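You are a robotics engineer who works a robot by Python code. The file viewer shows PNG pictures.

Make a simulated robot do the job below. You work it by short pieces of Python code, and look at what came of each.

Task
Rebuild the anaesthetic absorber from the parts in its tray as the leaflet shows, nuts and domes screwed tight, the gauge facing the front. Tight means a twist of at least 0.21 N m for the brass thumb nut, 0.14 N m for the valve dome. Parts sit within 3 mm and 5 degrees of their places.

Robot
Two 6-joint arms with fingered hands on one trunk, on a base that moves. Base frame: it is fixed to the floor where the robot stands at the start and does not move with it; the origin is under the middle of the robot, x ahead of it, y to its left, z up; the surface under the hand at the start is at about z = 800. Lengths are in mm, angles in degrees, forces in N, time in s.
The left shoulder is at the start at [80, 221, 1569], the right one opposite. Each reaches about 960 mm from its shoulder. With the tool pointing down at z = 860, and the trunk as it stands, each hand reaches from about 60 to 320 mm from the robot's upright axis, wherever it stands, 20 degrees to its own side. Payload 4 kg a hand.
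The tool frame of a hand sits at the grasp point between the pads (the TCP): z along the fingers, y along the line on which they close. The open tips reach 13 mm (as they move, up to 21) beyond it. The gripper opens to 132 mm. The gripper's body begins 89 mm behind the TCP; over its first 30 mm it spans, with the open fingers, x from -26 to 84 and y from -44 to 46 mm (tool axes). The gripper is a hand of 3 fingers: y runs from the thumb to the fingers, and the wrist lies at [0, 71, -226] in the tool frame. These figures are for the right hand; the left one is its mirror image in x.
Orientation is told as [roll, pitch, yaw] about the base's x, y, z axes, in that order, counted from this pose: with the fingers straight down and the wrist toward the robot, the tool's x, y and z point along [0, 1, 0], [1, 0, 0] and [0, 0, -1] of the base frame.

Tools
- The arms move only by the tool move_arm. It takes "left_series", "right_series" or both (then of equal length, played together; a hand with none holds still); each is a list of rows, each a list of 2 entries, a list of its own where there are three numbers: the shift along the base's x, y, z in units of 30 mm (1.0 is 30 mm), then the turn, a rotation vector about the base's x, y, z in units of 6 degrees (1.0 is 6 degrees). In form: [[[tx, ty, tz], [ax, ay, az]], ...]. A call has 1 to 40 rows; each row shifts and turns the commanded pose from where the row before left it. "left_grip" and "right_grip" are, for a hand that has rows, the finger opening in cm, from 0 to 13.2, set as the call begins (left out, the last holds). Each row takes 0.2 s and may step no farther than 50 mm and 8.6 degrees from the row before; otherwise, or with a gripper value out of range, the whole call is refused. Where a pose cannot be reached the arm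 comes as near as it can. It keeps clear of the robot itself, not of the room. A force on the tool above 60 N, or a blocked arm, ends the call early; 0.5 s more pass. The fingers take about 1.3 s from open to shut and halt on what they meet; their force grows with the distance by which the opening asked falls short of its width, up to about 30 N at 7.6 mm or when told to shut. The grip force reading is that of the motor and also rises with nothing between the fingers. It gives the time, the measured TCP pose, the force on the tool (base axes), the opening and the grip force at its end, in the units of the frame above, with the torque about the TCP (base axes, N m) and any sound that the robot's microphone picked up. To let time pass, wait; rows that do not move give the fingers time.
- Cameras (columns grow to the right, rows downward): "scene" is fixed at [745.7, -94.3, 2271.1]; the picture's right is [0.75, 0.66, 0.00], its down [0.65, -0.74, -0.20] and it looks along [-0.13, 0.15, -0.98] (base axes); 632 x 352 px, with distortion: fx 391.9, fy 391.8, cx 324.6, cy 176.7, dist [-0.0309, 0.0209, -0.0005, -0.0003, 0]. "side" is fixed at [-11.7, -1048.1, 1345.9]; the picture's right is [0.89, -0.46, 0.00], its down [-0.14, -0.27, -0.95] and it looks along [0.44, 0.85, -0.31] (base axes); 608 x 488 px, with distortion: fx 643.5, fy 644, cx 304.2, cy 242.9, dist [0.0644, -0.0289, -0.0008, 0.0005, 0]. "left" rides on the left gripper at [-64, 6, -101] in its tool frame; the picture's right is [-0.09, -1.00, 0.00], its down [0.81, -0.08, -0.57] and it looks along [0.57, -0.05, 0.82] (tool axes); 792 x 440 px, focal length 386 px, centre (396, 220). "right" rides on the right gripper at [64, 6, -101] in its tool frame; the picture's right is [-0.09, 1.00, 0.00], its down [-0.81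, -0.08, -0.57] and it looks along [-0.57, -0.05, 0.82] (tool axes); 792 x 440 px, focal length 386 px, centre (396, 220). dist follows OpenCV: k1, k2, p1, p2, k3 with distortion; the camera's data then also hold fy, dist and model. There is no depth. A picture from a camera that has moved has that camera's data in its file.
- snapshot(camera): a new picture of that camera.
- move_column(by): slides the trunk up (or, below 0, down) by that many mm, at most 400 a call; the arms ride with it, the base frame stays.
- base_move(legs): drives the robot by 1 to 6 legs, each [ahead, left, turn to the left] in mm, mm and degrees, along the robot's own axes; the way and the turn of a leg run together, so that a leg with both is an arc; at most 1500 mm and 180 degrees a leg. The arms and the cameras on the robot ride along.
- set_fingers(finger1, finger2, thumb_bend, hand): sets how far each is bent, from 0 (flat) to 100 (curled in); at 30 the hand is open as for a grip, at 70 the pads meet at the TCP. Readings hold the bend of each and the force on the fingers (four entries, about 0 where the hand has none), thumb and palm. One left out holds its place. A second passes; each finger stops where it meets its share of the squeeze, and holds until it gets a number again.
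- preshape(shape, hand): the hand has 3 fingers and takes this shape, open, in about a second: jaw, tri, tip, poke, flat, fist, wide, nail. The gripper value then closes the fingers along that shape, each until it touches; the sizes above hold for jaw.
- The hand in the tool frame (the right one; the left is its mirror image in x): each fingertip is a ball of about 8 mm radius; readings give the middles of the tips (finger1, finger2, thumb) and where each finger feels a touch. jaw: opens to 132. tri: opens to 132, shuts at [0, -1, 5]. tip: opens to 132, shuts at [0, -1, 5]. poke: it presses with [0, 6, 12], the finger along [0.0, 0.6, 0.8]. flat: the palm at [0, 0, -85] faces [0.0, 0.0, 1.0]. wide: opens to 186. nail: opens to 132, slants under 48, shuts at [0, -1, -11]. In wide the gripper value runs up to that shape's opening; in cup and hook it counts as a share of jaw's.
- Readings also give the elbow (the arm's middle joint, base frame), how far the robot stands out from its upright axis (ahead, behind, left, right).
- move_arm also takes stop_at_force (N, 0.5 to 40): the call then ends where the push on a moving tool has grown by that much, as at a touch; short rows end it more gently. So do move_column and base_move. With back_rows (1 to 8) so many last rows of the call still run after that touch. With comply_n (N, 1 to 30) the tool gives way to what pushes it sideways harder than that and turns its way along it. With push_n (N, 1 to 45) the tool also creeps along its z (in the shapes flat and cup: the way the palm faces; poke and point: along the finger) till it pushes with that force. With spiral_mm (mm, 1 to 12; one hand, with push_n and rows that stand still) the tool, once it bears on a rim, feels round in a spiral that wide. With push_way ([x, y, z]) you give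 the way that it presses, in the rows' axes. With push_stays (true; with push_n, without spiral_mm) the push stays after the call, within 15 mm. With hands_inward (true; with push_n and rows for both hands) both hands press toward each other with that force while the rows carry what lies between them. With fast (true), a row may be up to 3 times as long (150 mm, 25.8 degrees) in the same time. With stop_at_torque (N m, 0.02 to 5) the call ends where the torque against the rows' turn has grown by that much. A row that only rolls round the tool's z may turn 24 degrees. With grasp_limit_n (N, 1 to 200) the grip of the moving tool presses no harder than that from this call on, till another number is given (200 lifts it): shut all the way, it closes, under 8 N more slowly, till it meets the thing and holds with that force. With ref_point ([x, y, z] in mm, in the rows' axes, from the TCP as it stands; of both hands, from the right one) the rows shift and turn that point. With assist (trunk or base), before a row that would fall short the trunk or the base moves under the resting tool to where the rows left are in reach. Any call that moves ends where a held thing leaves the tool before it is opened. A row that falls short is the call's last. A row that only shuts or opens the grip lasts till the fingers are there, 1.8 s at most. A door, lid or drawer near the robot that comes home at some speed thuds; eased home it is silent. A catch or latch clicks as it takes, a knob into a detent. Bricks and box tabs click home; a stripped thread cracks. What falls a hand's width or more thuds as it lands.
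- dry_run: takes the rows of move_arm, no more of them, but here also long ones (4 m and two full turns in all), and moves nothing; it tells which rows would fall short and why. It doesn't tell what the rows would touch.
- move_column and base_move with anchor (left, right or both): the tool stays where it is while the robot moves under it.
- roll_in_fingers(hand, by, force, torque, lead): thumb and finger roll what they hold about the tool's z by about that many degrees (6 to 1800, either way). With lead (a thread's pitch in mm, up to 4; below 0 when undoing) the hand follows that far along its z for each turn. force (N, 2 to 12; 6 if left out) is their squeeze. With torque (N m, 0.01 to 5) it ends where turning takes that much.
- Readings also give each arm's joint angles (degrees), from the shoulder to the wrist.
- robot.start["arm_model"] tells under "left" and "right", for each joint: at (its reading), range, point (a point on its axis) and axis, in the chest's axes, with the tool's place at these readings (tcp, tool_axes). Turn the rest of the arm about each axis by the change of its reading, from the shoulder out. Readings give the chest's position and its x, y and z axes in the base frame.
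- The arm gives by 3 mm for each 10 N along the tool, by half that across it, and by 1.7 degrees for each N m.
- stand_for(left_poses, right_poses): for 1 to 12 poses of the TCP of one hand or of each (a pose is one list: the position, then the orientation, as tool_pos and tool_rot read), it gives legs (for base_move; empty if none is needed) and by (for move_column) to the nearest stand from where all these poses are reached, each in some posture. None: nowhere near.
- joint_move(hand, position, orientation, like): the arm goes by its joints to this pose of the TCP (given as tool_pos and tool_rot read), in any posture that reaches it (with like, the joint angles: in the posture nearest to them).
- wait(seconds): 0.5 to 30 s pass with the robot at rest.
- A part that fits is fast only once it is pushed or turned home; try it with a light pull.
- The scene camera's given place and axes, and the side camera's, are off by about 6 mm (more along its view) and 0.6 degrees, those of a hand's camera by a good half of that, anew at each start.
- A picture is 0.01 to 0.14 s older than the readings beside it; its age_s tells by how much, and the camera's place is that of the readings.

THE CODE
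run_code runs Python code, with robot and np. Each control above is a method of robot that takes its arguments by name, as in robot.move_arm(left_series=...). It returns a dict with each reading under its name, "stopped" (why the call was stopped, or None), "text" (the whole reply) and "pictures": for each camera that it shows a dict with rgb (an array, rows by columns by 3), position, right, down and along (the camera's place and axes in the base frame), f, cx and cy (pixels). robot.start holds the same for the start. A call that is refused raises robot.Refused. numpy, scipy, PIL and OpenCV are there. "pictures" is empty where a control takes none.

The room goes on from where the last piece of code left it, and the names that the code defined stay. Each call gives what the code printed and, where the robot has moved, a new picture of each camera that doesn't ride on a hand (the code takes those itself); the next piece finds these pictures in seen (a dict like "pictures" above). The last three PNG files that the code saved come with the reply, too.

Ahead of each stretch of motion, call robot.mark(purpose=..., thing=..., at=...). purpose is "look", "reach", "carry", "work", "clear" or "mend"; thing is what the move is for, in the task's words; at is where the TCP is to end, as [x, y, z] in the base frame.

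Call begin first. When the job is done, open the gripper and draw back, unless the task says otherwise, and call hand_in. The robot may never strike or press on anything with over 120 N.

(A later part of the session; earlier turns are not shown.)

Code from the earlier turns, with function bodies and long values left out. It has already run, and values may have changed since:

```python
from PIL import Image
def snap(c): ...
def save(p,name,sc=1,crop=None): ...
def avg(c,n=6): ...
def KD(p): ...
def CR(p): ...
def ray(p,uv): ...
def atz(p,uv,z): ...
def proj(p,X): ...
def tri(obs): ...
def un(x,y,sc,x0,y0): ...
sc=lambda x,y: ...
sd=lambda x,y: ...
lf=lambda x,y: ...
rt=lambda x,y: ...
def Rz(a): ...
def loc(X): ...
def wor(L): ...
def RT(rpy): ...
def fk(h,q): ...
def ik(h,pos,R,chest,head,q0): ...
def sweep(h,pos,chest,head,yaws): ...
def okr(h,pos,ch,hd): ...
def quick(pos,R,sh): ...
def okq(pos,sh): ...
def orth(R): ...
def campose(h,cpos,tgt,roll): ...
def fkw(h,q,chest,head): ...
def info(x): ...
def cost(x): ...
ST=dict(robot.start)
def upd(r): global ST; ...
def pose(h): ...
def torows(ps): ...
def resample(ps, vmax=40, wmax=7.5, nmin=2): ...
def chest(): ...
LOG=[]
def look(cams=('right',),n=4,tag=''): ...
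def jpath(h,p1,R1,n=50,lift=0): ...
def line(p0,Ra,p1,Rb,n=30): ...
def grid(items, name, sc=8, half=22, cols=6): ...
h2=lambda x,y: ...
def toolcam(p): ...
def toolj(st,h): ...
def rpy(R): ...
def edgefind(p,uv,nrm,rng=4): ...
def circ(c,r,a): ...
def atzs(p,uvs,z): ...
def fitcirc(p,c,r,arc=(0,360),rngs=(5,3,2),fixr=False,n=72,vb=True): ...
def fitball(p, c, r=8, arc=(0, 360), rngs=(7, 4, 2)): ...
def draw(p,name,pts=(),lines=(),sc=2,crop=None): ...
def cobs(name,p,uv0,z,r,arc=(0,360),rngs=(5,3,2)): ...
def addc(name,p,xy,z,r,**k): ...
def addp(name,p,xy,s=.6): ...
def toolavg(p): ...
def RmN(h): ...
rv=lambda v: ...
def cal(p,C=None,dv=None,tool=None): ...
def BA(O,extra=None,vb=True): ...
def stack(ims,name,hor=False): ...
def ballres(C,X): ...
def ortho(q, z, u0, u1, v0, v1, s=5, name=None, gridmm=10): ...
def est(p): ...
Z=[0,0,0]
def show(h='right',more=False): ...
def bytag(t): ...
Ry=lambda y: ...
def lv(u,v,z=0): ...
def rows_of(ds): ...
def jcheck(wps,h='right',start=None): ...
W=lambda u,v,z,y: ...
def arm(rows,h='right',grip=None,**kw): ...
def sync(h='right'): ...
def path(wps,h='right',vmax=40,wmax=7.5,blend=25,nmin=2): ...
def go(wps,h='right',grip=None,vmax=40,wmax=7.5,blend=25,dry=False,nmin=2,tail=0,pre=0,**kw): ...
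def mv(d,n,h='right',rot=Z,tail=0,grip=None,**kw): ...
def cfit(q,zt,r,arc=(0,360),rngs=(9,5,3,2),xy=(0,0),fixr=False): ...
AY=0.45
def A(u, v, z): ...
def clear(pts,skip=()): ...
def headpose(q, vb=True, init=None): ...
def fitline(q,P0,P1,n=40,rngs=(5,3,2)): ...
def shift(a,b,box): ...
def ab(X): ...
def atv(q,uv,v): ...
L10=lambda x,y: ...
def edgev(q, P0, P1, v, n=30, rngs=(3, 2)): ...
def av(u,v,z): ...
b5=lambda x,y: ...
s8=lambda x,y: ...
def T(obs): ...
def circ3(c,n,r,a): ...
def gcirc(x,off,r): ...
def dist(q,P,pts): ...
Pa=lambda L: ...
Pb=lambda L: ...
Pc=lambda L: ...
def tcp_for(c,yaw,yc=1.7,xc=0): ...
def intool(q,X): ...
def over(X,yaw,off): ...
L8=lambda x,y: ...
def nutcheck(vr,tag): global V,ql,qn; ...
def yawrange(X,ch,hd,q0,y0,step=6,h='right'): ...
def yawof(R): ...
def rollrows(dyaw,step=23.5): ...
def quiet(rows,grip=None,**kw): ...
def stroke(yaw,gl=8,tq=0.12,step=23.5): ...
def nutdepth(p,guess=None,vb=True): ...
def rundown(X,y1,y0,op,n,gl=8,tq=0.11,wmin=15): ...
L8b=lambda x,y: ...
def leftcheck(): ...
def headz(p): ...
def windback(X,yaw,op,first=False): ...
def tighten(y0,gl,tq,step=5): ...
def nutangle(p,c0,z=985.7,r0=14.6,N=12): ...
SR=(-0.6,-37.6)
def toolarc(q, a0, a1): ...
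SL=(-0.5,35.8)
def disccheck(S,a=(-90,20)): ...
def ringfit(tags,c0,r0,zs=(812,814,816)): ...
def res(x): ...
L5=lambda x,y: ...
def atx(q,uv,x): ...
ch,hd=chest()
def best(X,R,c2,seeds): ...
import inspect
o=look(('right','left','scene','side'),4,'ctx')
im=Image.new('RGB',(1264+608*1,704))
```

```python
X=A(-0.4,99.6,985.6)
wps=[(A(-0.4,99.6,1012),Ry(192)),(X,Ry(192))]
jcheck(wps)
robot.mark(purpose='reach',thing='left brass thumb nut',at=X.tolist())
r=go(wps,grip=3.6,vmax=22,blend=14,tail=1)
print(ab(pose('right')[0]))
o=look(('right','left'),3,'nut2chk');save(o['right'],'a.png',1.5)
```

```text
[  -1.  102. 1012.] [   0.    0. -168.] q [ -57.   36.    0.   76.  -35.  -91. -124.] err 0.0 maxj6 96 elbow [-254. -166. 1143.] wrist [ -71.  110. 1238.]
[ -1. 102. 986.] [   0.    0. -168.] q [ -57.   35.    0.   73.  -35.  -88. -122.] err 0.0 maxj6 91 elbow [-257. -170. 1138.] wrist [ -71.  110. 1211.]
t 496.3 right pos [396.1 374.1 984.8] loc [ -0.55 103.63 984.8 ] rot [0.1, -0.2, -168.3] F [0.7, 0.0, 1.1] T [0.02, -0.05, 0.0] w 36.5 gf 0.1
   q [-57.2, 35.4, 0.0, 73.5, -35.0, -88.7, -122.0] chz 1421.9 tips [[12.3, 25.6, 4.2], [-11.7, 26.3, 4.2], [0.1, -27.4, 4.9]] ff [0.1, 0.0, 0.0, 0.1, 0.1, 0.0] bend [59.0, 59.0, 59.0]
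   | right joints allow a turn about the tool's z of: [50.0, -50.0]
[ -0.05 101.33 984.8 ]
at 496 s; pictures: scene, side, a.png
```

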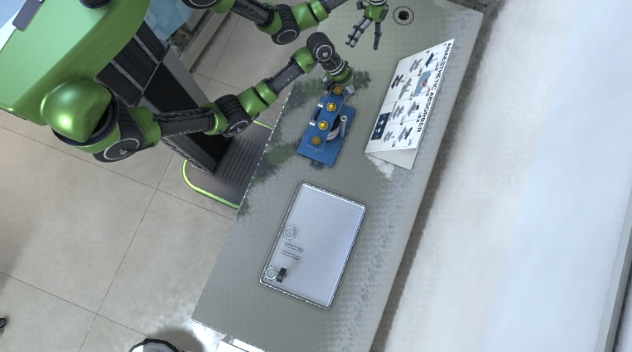

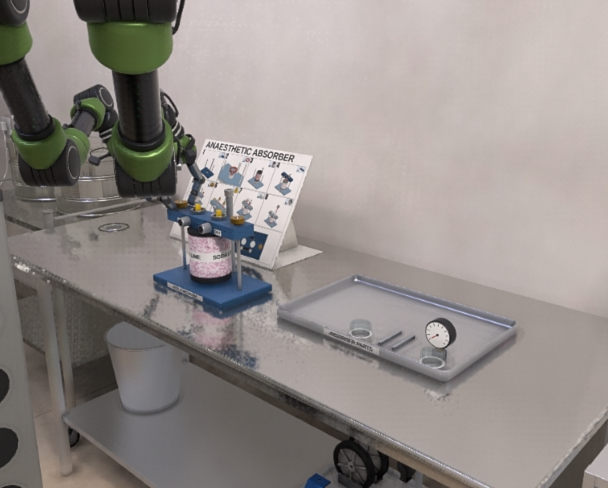

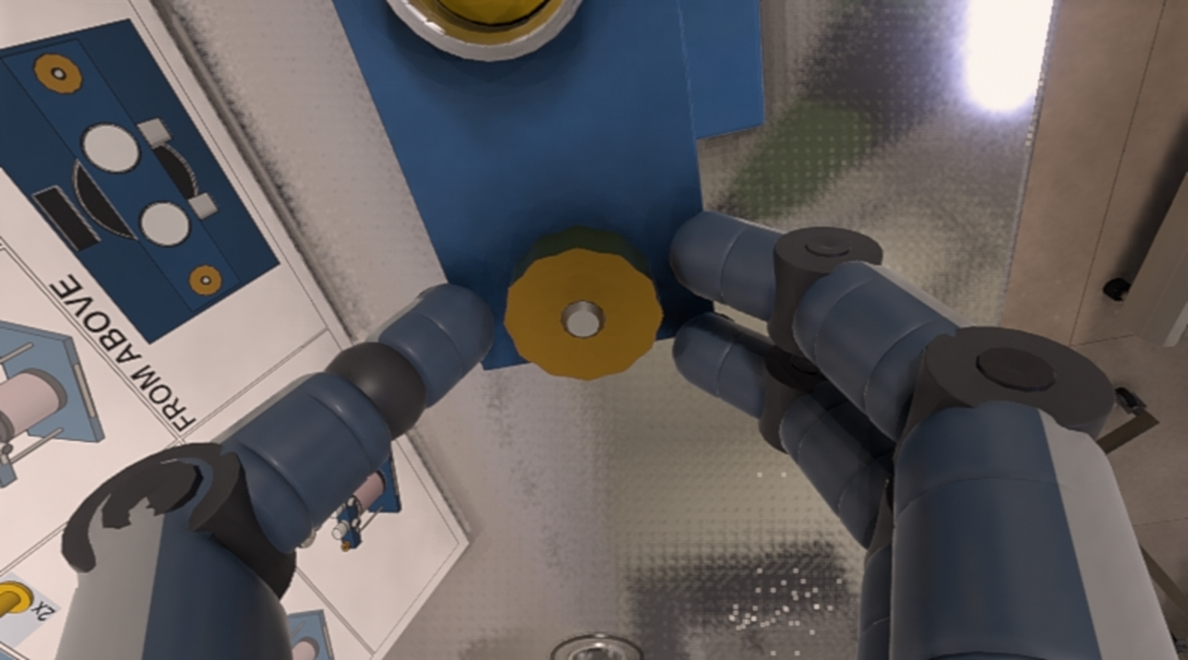

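```python
robot.mark(purpose='work',thing='left brass thumb nut',at=X.tolist())
r=quiet([[Z,Z]]*3+rollrows(-14,3.5)+[[Z,Z]]*2,0,grasp_limit_n=20,stop_at_torque=0.36)
print(ST['right_finger forces'],ST['right_touch']);print(r['text'][-400:])
o=look(('right',),3,'nut2chk2');save(o['right'],'a.png',1.5)
```

```text
t 498.6 [  0.8 102.  984. ] yaw 178.5 [-0.2  0. ] F [5.1, 6.0, -0.8] T [-0.01, -0.01, 0.18] w 17.0 gf 19.7  []
[10.2, 6.0, 0.1, 0.1, 18.3, 0.0] [[10.9, 12.3, 5.0], [-7.9, 8.7, 3.5], [0.7, -13.3, 2.5]]
es: [-57.8, 37.9, 0.0, 69.2, -39.0, -94.9, -110.1]
right_elbow: [240.3, 43.1, 1149.6]
right joints allow a turn about the tool's z of: [40.0, -60.0]
trunk travel left (down, up): [-674.0, 166.0]
robot x, y, heading: [35.7, -23.1, 18.4]
stands out: [539.0, 290.0, 658.0, 317.0]
chest position: [37.7, -17.6, 1420.9]
chest axes: [[0.95, 0.3123, -0.0034], [-0.3123, 0.95, -0.003], [0.0022, 0.0039, 1.0]]
at 499 s; pictures: scene, side, a.png
```

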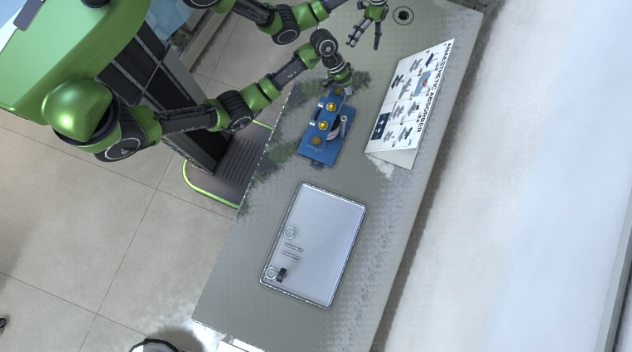

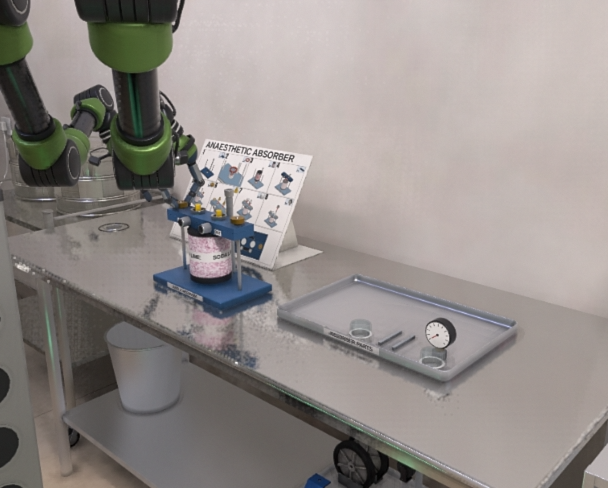

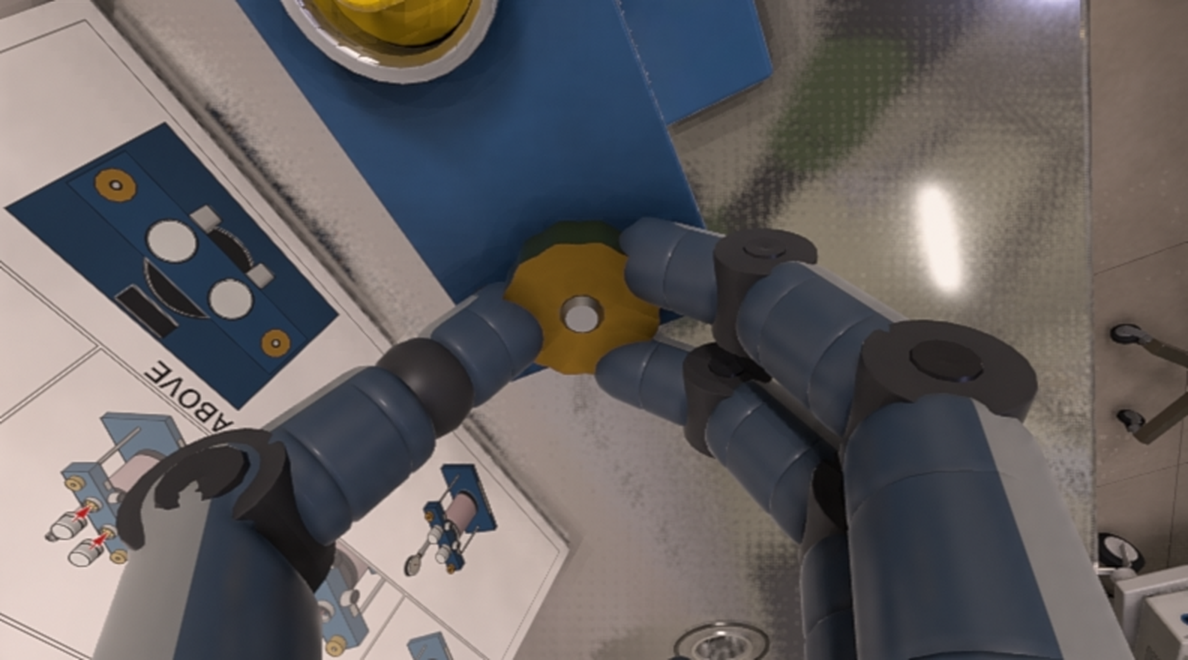

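```python
r=quiet(rollrows(-6,3)+[[Z,Z]]*2,None,stop_at_torque=0.18)
print(ST['right_finger forces'],ST['right_touch'])
o=look(('right',),3,'nut2chk3');save(o['right'],'a.png',1.5)
```

```text
t 499.9 [  1.4 102.1 984.2] yaw 172.6 [-0.3  0.1] F [6.8, 7.3, 0.8] T [0.01, 0.05, 0.27] w 17.0 gf 20.6  []
[10.9, 4.1, 0.0, 0.1, 21.3, 0.0] [[10.9, 13.3, 5.0], [-7.6, 6.9, 3.8], [1.2, -13.5, 2.5]]
at 500 s; pictures: scene, side, a.png
```

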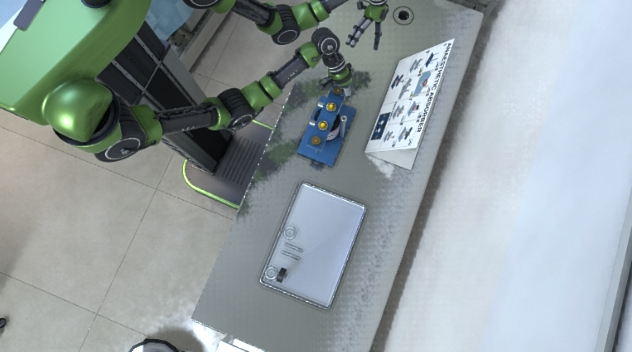

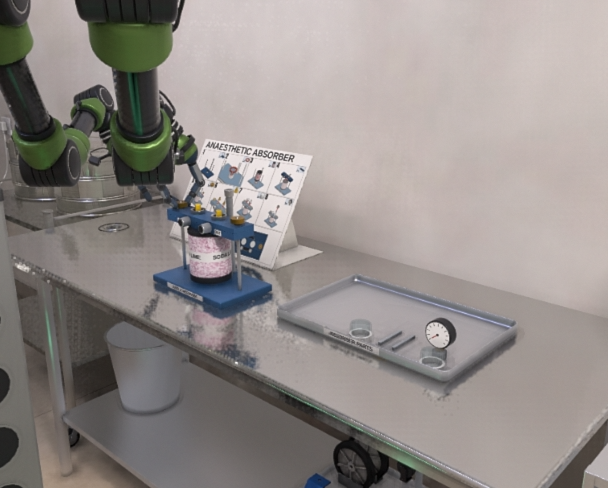

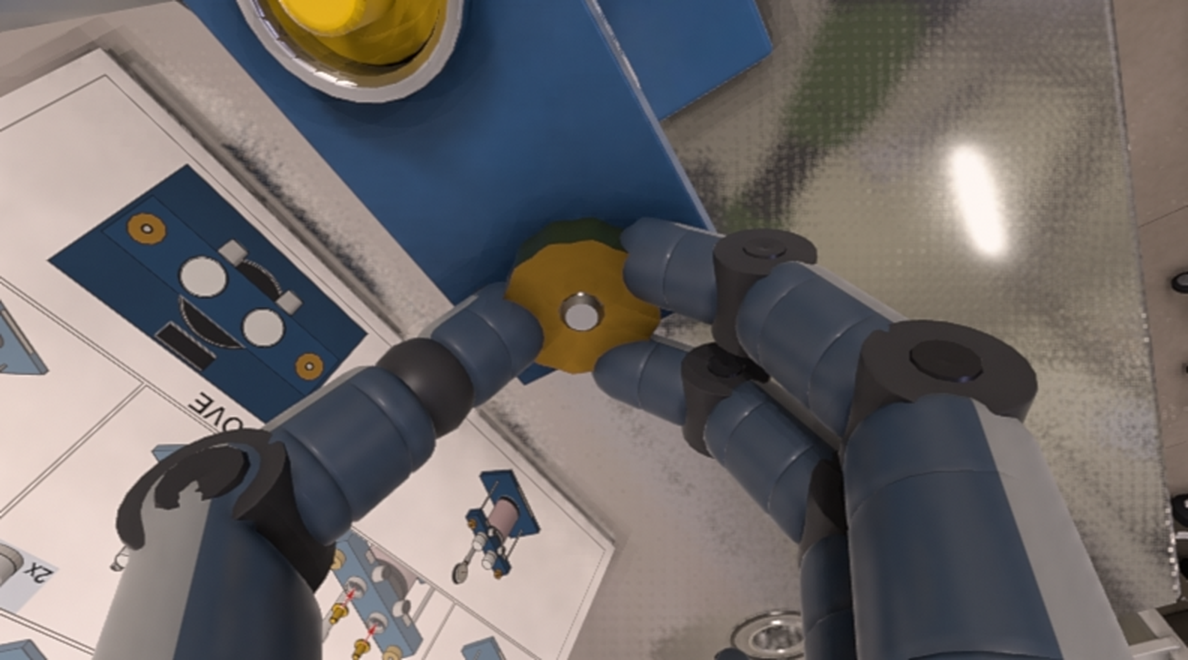

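```python
ims=[]
for tg in('nut2chk','nut2chk2','nut2chk3'):
    q=cal(bytag(tg)['right'] if 'right' in bytag(tg) else bytag(tg))
    ims.append(ortho(q,986,-22,22,80,124,s=12,gridmm=10))
im=Image.new('RGB',(sum(i.width for i in ims),ims[0].height))
x=0
for i in ims: im.paste(i,(x,0));x+=i.width
im.save('a.png')
```

```text
at 500 s; pictures: a.png
```

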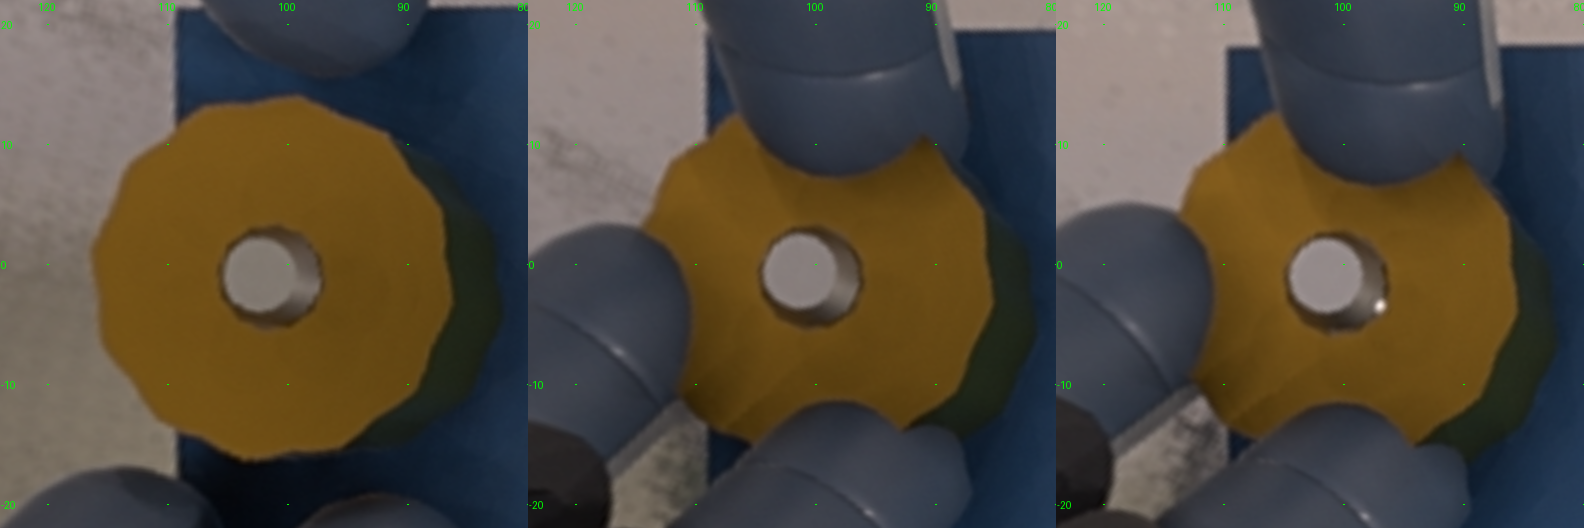

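```python
r=quiet(rollrows(-3,3)+[[Z,Z]]*2,None)
print(ST['right_finger forces'],ST['right_touch'])
# plan the way to dome 1
D1=np.array([25.7,-418.4])
c=tcp_for(D1,110,1.4)
p0=pose('right')[0]
wps=[(A(0,101,1050),Ry(172)),W(-10,-150,1050,140),W(c[0],c[1],900,110)]
jcheck(wps)
```

```text
t 500.6 [  2.7 102.6 984.8] yaw 169.6 [-0.4  0. ] F [8.0, 8.8, -0.3] T [-0.01, 0.03, 0.31] w 16.8 gf 20.2  []
[11.5, 4.1, 0.0, 0.1, 23.5, 0.1] [[10.2, 12.8, 4.7], [-8.1, 5.9, 4.0], [0.6, -13.6, 3.1]]
[  -0.  103. 1050.] [  0.   0. 172.] q [ -58.   42.    0.   73.  -41. -105. -111.] err 0.0 maxj6 105 elbow [-240. -141. 1168.] wrist [ -64.  135. 1276.]
[ -10. -150. 1050.] [  0.   0. 140.] q [ -40.   15.    0.  115.  -49. -115. -113.] err 36.8 maxj6 115 elbow [-289. -290. 1069.] wrist [ -68. -104. 1257.]
[  26. -420.  900.] [  0.   0. 110.] q [  -4.    6.    0.  102.  -42. -105. -101.] err 28.7 maxj6 115 elbow [-312. -370. 1053.] wrist [  24. -349. 1126.]
at 501 s; pictures: scene, side
```

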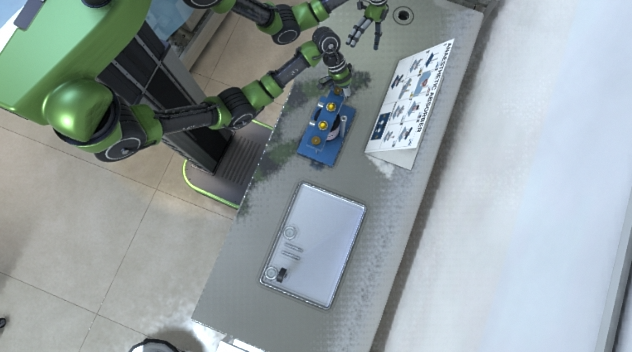

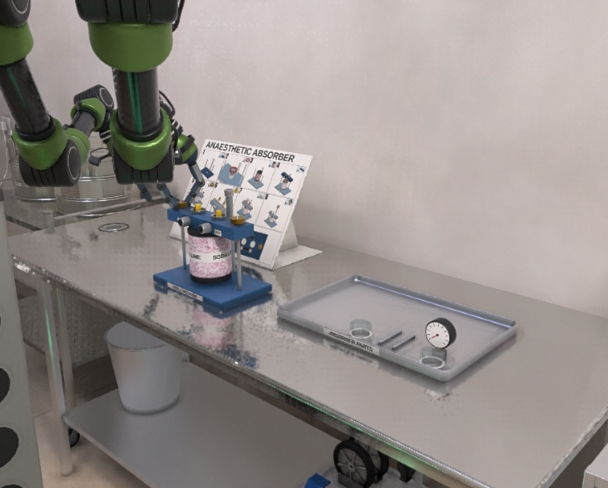

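```python
wps=[(A(0,101,1016),Ry(176)),(A(-4,-30,1018),Ry(186)),W(-5,-190,1005,178),W(c[0],c[1],890,110)]
jcheck(wps)
rows=path(wps,'right',42,8,25,2);print(len(rows));print(robot.dry_run(right_series=rows)['text'])
```

```text
[  -0.  103. 1016.] [  0.   0. 176.] q [ -58.   39.    0.   71.  -40.  -99. -111.] err 0.0 maxj6 99 elbow [-246. -150. 1156.] wrist [ -66.  130. 1242.]
[  -3.  -28. 1018.] [   0.    0. -174.] q [ -49.   22.    0.  101.  -35.  -99. -132.] err 0.0 maxj6 100 elbow [-275. -244. 1088.] wrist [ -72.  -12. 1244.]
[  -5. -190. 1005.] [  0.   0. 178.] q [ -34.    7.    0.  120.  -32.  -99. -139.] err 0.0 maxj6 100 elbow [-318. -328. 1055.] wrist [ -71. -165. 1231.]
[  26. -420.  890.] [  0.   0. 110.] q [  -4.    6.    0.  101.  -41. -104.  -99.] err 0.0 maxj6 104 elbow [-314. -370. 1053.] wrist [  24. -349. 1116.]
19
every row is in reach
right fingertips at the last pose, as now bent (base frame): [[569.0, -106.0, 886.0], [594.0, -105.0, 888.0], [591.0, -131.0, 888.0]]
at 501 s; pictures: scene, side
```

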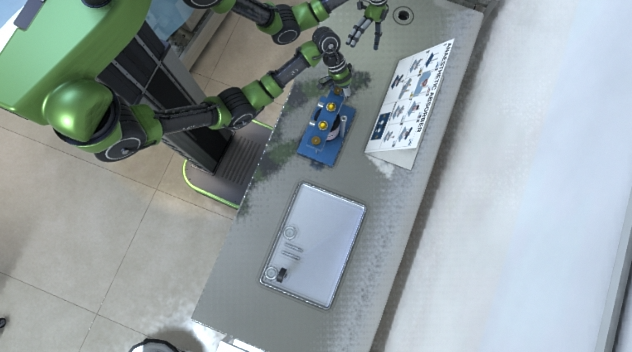

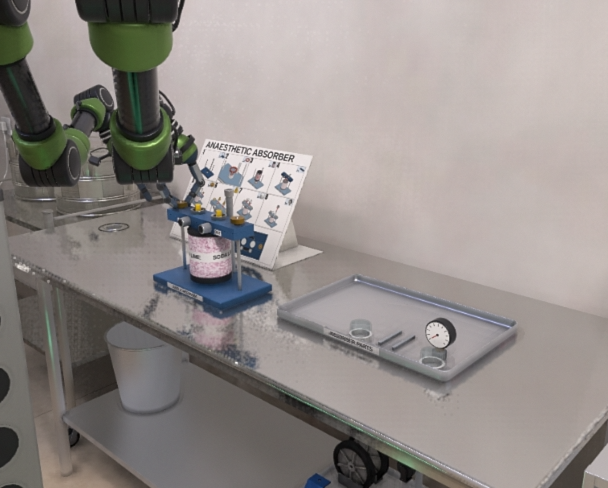

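```python
robot.mark(purpose='clear',thing='left brass thumb nut',at=wps[0][0].tolist())
r=go(wps[:1],grip=4.2,pre=2,vmax=20)
T1=W(c[0],c[1],872,110)
robot.mark(purpose='reach',thing='valve dome',at=wor([c[0],c[1],833]).tolist())
if not r['stopped']: r=go(wps[1:3]+[W(c[0],c[1],900,112),T1],grip=5.0,vmax=42,wmax=8,tail=1)
o=look(('right',),4,'dome1near');save(o['right'],'a.png',2)
```

```text
t 504.4 right pos [ 393.5  371.7 1015.8] loc [  -3.77  102.18 1015.8 ] rot [0.1, 0.0, 175.5] F [0.3, 0.3, 0.6] T [-0.01, 0.02, 0.01] w 43.0 gf 0.0
   q [-58.0, 39.3, 0.0, 72.0, -40.2, -100.3, -110.7] chz 1421.3 tips [[12.2, 28.7, 4.6], [-11.2, 29.5, 4.8], [-0.1, -30.3, 3.5]] ff [0.1, 0.0, 0.0, 0.0, 0.1, 0.0] bend [58.0, 57.0, 57.0]
   | right joints allow a turn about the tool's z of: [30.0, -60.0]
t 508.5 right pos [ 588.2 -115.6  874. ] loc [  26.24 -421.72  874.  ] rot [0.0, 0.1, 109.9] F [-0.7, -0.2, 0.4] T [-0.01, -0.01, -0.01] w 50.7 gf 0.1
   q [-4.3, 5.5, 0.0, 98.9, -41.3, -102.5, -97.5] chz 1420.8 tips [[11.9, 33.0, 5.0], [-12.1, 33.1, 4.7], [-0.2, -34.2, 4.6]] ff [0.0, 0.0, 0.1, 0.0, 0.0, 0.0] bend [55.0, 55.0, 55.0]
   | right joints allow a turn about the tool's z of: [20.0, -70.0]
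at 508 s; pictures: scene, side, a.png
```

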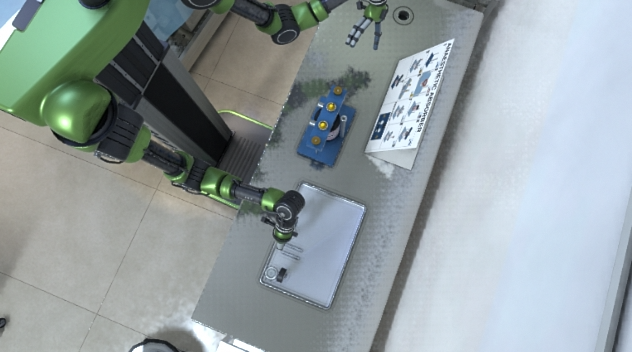

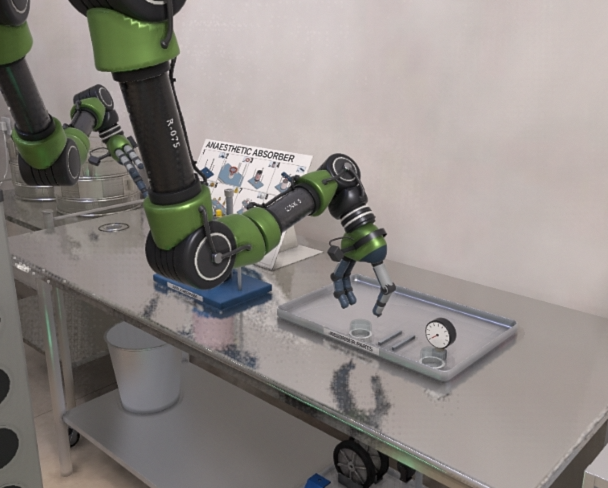

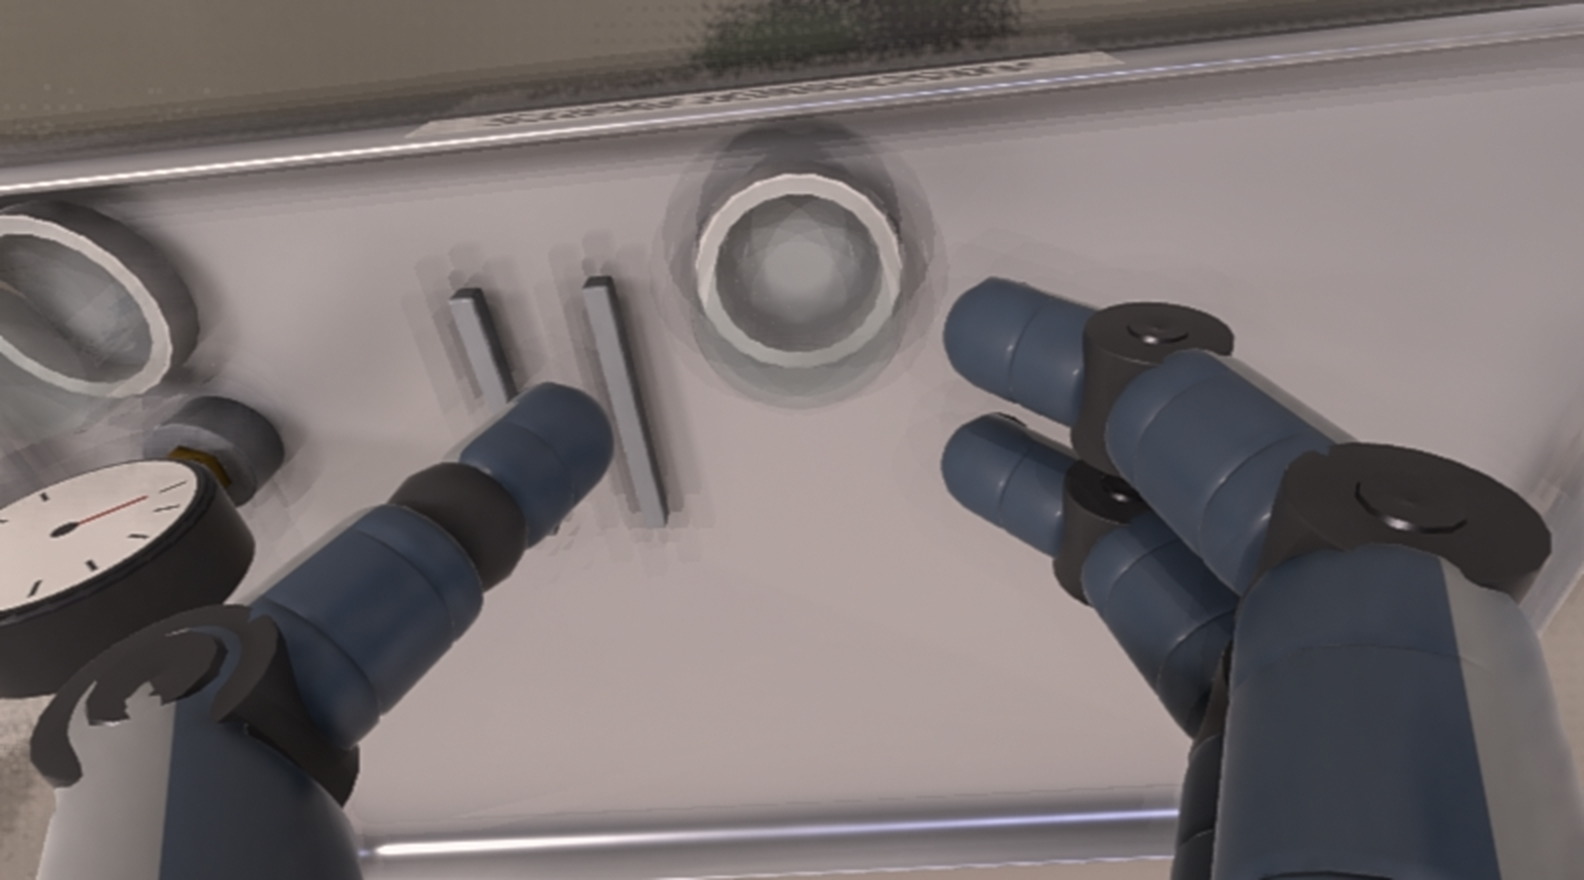

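```python
q=cal(o['right'])
c1,r1,e1=fitcirc(q,wor([25.7,-418.4,815.5]),17.5,rngs=(4,2,1.5))
c2,r2,e2=fitcirc(q,wor([25.7,-418.4,815.5]),21.3,rngs=(3,2,1.5))
a=np.radians(np.arange(0,361,6))
cc=c1.copy()
im=draw(q,None,pts=[e1,e2],lines=[proj(q,circ([cc[0],cc[1],835],20.7,a)),proj(q,circ([cc[0],cc[1],804.5],21.5,a))],sc=6,crop=(320,55,480,215))
g=q['rgb'].astype(float);g=np.clip((g-90)*2.6,0,255).astype(np.uint8)
im2=Image.fromarray(g).crop((320,55,480,215)).resize((960,960),Image.BICUBIC)
I=Image.new('RGB',(1920,960));I.paste(im,(0,0));I.paste(im2,(960,0));I.save('a.png')
print(intool(q,c1),loc(q['T'][0]))
```

```text
circ c [ 586.4  -112.16  815.5 ] loc [  25.63 -417.89  815.5 ] r 17.51 n 72 mad 0.09
  circ c [ 586.35 -112.23  815.5 ] loc [  25.56 -417.93  815.5 ] r 21.40 n 70 mad 0.11
[-0.14  3.64 58.93] [  25.56 -421.32  874.44]
at 508 s; pictures: a.png
```

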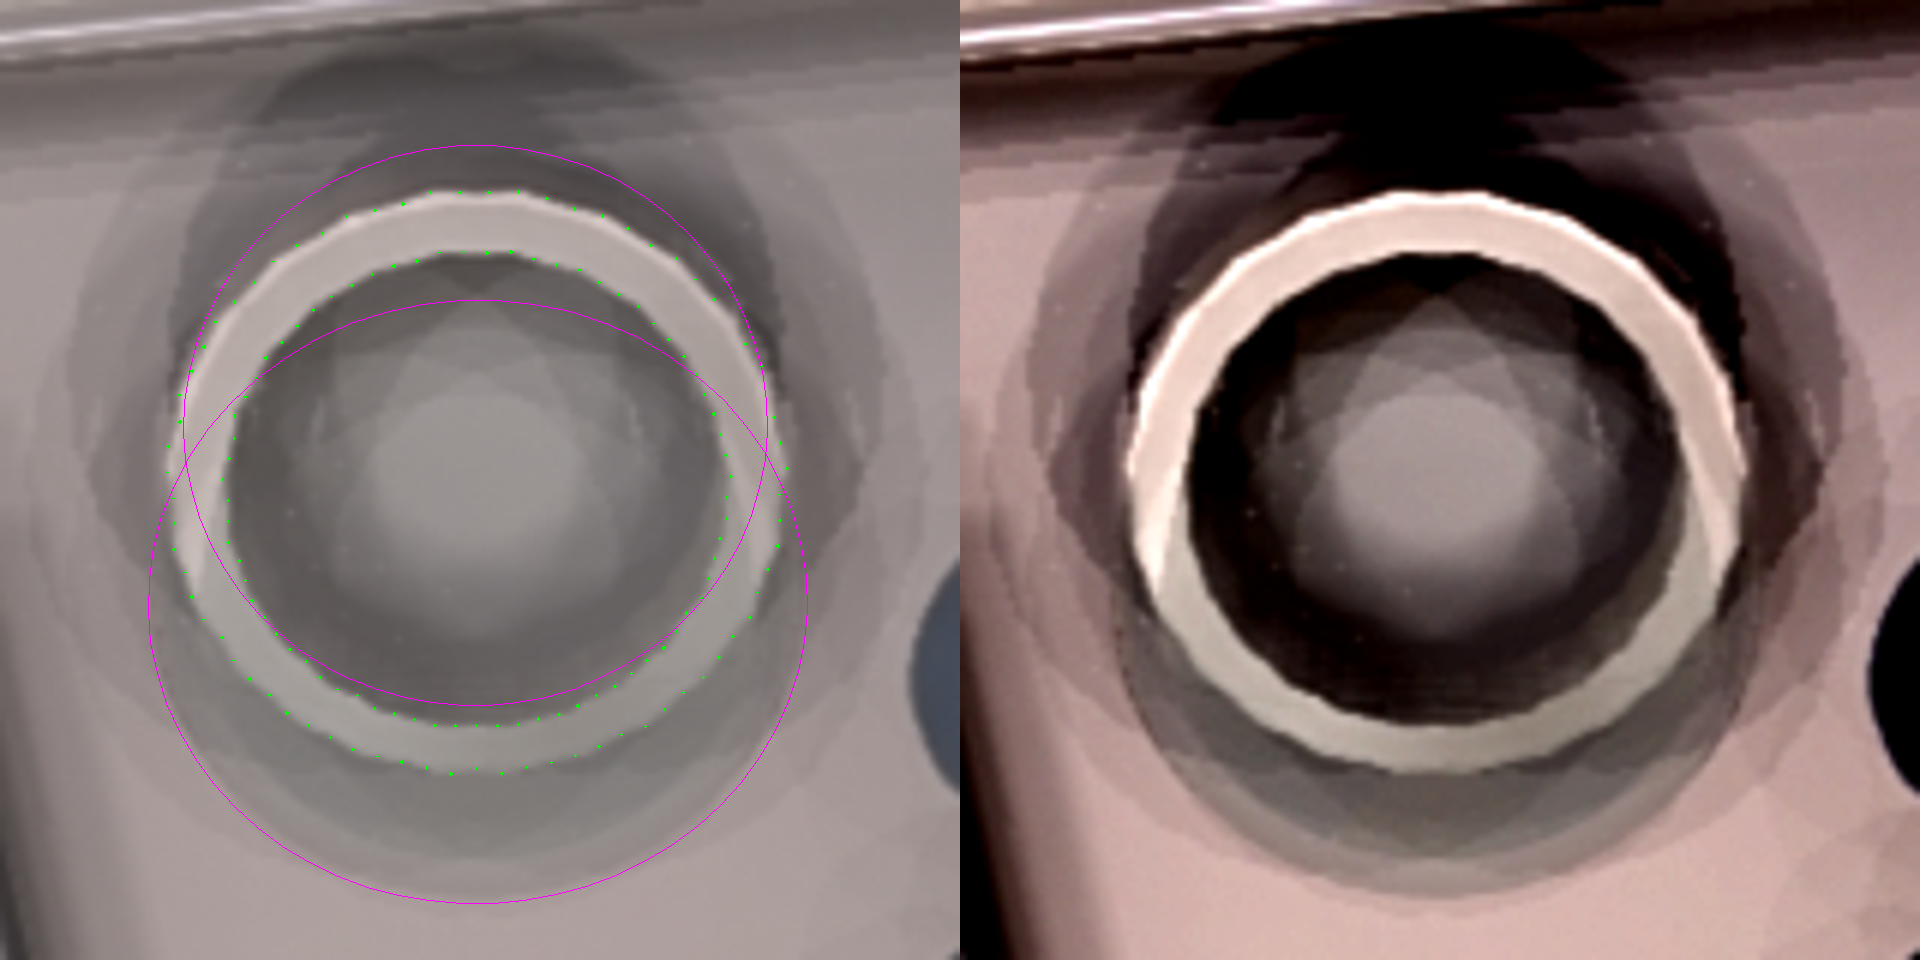

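```python
t,R=q['T'];e=intool(q,c1)
d=R@np.array([e[0],e[1]-1.4,0]);d[2]=832-t[2]
print(d)
rows=rows_of([d*.45+[d[0]*.4,d[1]*.4,0],d*.3-[d[0]*.15,d[1]*.15,0],[0,0,d[2]*.17],[0,0,d[2]*.08]])+[[Z,Z]]
r=arm(rows,grip=4.6)
o=look(('right',),4,'dome1down');q=cal(o['right'])
cc,rr,e1=fitcirc(q,c1,17.5,rngs=(4,2,1.5));print(intool(q,cc),loc(q['T'][0]))
draw(q,'a.png',pts=[e1],lines=[proj(q,circ([cc[0],cc[1],834.5],20.5,a))],sc=3,crop=(200,60,600,340))
```

```text
[ -0.63   2.15 -42.44]
t 509.7 right pos [ 585.9 -112.9  830.6] loc [  24.92 -418.43  830.6 ] rot [0.1, 0.1, 109.9] F [-0.3, 0.3, 0.7] T [-0.02, 0.0, -0.01] w 45.3 gf 0.1
   q [-4.8, 4.8, 0.0, 92.6, -40.5, -97.5, -92.4] chz 1420.8 tips [[12.4, 30.8, 6.3], [-11.9, 31.5, 4.8], [0.5, -32.2, 3.6]] ff [0.0, 0.1, 0.0, 0.0, 0.0, 0.0] bend [56.0, 56.0, 56.0]
   | right joints allow a turn about the tool's z of: [30.0, -70.0]
  circ c [ 587.15 -112.15  815.5 ] loc [  26.34 -418.11  815.5 ] r 17.46 n 72 mad 0.08
[-2.03  0.19 15.47] [  24.34 -418.29  830.98]
at 510 s; pictures: scene, side, a.png
```

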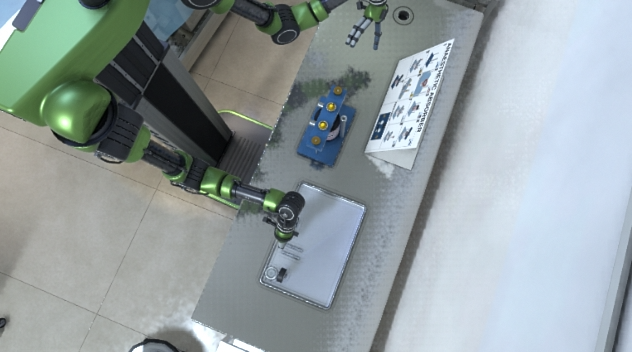

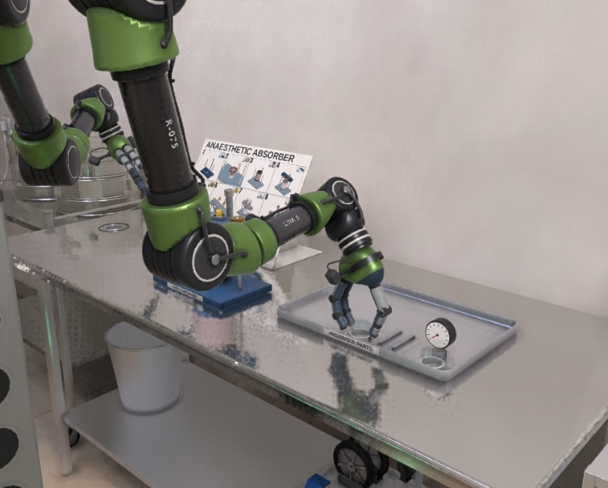

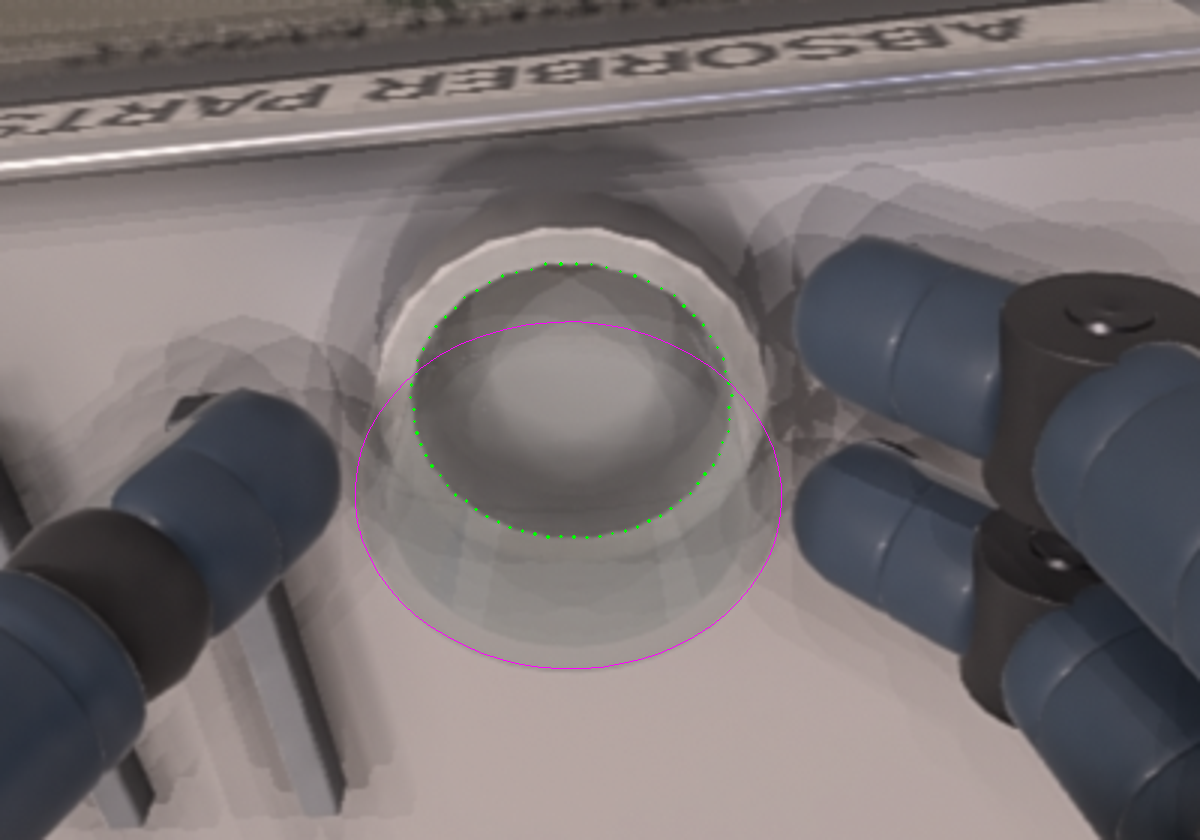

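```python
t,R=q['T'];e=intool(q,cc)
d=R@np.array([e[0]*.6,(e[1]-1.4)*.5,0]);d[2]=0.5
r=arm(rows_of([d])+[[Z,Z]]*2,grip=0,grasp_limit_n=10)
o=look(('right',),4,'dome1grip');q=cal(o['right'])
cc,rr,e1=fitcirc(q,cc,17.5,rngs=(4,2,1.5));print(intool(q,cc),loc(q['T'][0]))
draw(q,'a.png',pts=[e1],lines=[proj(q,circ([cc[0],cc[1],834.5],20.5,a))],sc=3,crop=(200,60,600,340))
```

```text
t 510.8 right pos [ 587.5 -113.2  831.1] loc [  26.34 -419.22  831.1 ] rot [0.0, 0.1, 109.9] F [0.4, -0.1, -0.2] T [0.0, -0.06, 0.03] w 35.6 gf 9.8
   q [-4.6, 5.0, 0.0, 92.4, -40.5, -97.4, -92.5] chz 1420.8 tips [[12.4, 25.0, 5.5], [-12.4, 26.5, 5.2], [-0.1, -26.3, 3.7]] ff [4.4, 5.0, 0.0, 0.1, 9.1, 0.1] bend [60.0, 59.0, 59.0]
   | right_mean force: [0.13, 0.32, 0.01]
   | right_touch: [[8.8, 18.8, 4.2], [-9.2, 21.3, 5.5], [-1.3, -20.4, 4.3]]
   | right joints allow a turn about the tool's z of: [30.0, -70.0]
  circ c [ 588.71 -111.6   815.5 ] loc [  27.99 -418.09  815.5 ] r 17.86 n 23 mad 0.13
[-2.27  1.2  15.59] [  25.76 -419.28  831.09]
at 511 s; pictures: scene, side, a.png
```

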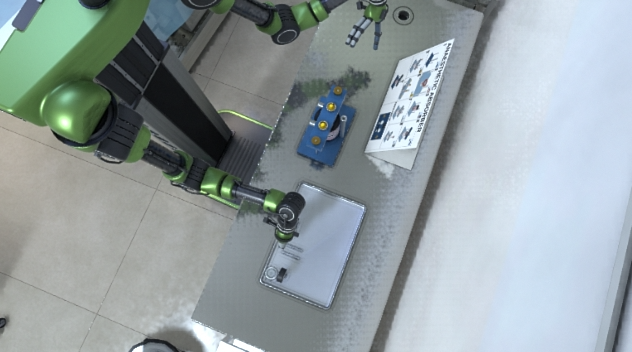

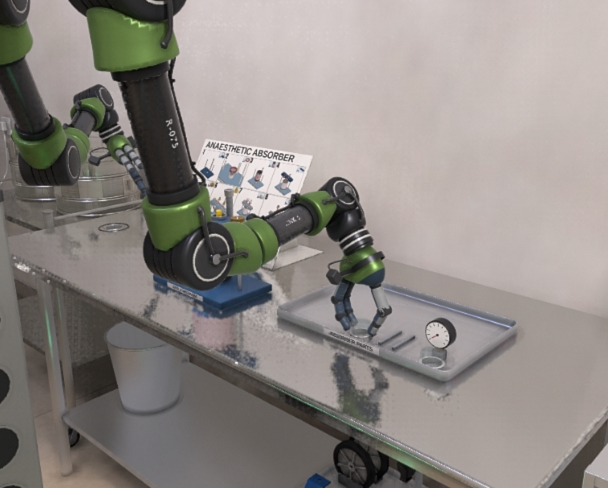

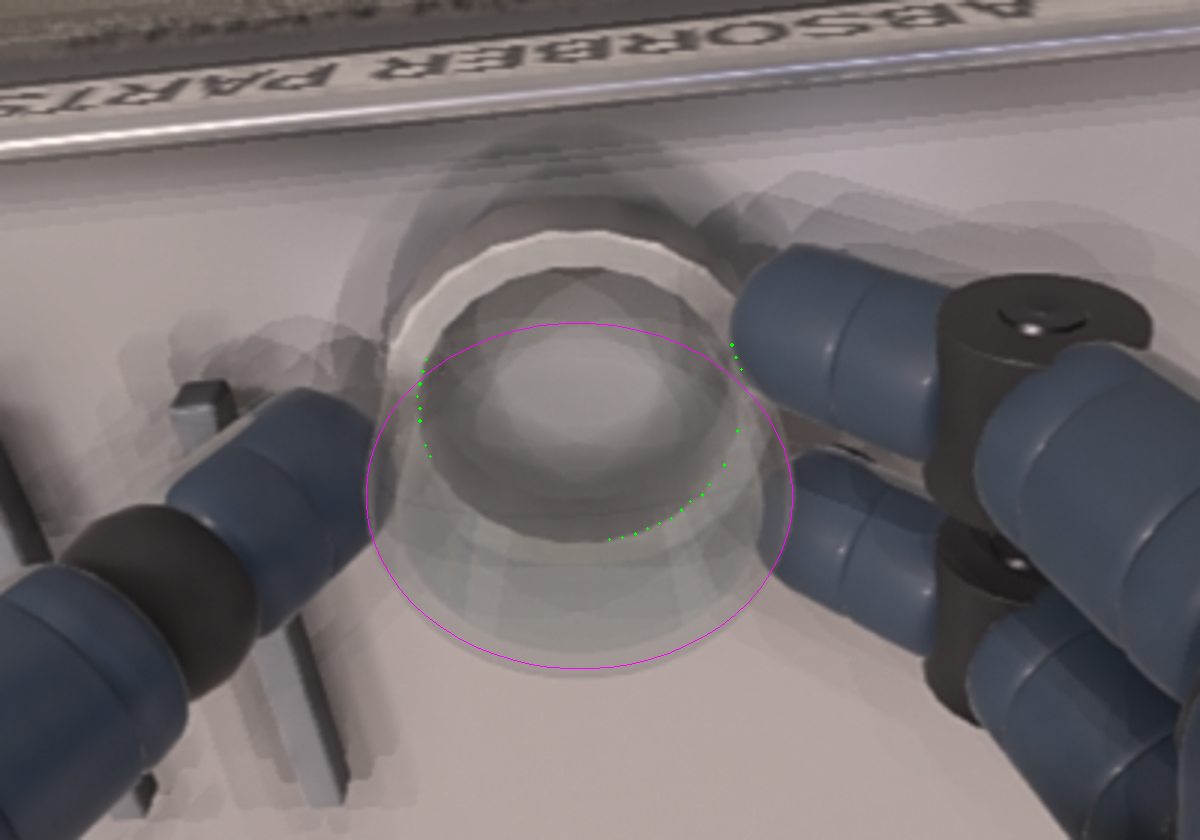

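```python
robot.mark(purpose='carry',thing='valve dome',at=A(-0.5,-38.2,1003).tolist())
r=upd(robot.move_column(by=160,anchor='left'));sync();sync('left');show();show('left');print(r['stopped'],ST['trunk travel left (down, up)'])
o=look(('right',),4,'dome1held');q=cal(o['right'])
t,R=q['T'];cc=t+R@np.array([-1.8,1.0,15.6])
cc,rr,e1=fitcirc(q,cc,17.5,rngs=(3,2,1.5));print(intool(q,cc),loc(q['T'][0]))
draw(q,'a.png',pts=[e1],lines=[proj(q,circ([cc[0],cc[1],cc[2]+19],20.5,a))],sc=3,crop=(200,60,600,340))
```

```text
t 513.9 right pos [ 587.8 -113.3  990.8] loc [  26.59 -419.41  990.8 ] rot [0.1, 0.1, 109.9] F [0.4, 0.4, 0.0] T [-0.01, 0.0, 0.02] w 35.6 gf 10.1
   q [-4.6, 4.9, 0.0, 92.4, -40.5, -97.4, -92.5] chz 1579.8 tips [[12.4, 25.0, 5.5], [-12.4, 26.5, 5.2], [-0.1, -26.3, 3.7]] ff [4.6, 4.9, 0.1, 0.1, 9.3, 0.0] bend [60.0, 59.0, 59.0]
   | right_touch: [[8.8, 19.1, 4.7], [-9.5, 21.5, 4.7], [-1.2, -20.6, 4.1]]
t 513.9 left pos [354.6 562.  996.7] loc [ 19.72 294.99 996.7 ] rot [32.1, -42.4, -115.5] F [-0.3, -0.5, -0.6] T [0.0, -0.03, 0.0] w 131.8 gf 0.2
   q [45.2, 24.2, 0.0, 61.0, 24.2, -83.0, -159.9] chz 1579.8 tips [[-11.2, 73.7, 5.3], [11.3, 73.7, 4.8], [0.0, -75.1, 3.5]] ff [0.0, 0.0, 0.0, 0.1, 0.0, 0.0] bend [30.0, 30.0, 30.0]
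None [-834.0, 6.0]
  circ c [ 588.66 -111.6   975.24] loc [  27.94 -418.07  975.24] r 17.71 n 64 mad 0.10
[-2.73  0.95 15.6 ] [  25.25 -419.04  990.85]
at 514 s; pictures: scene, side, a.png
```

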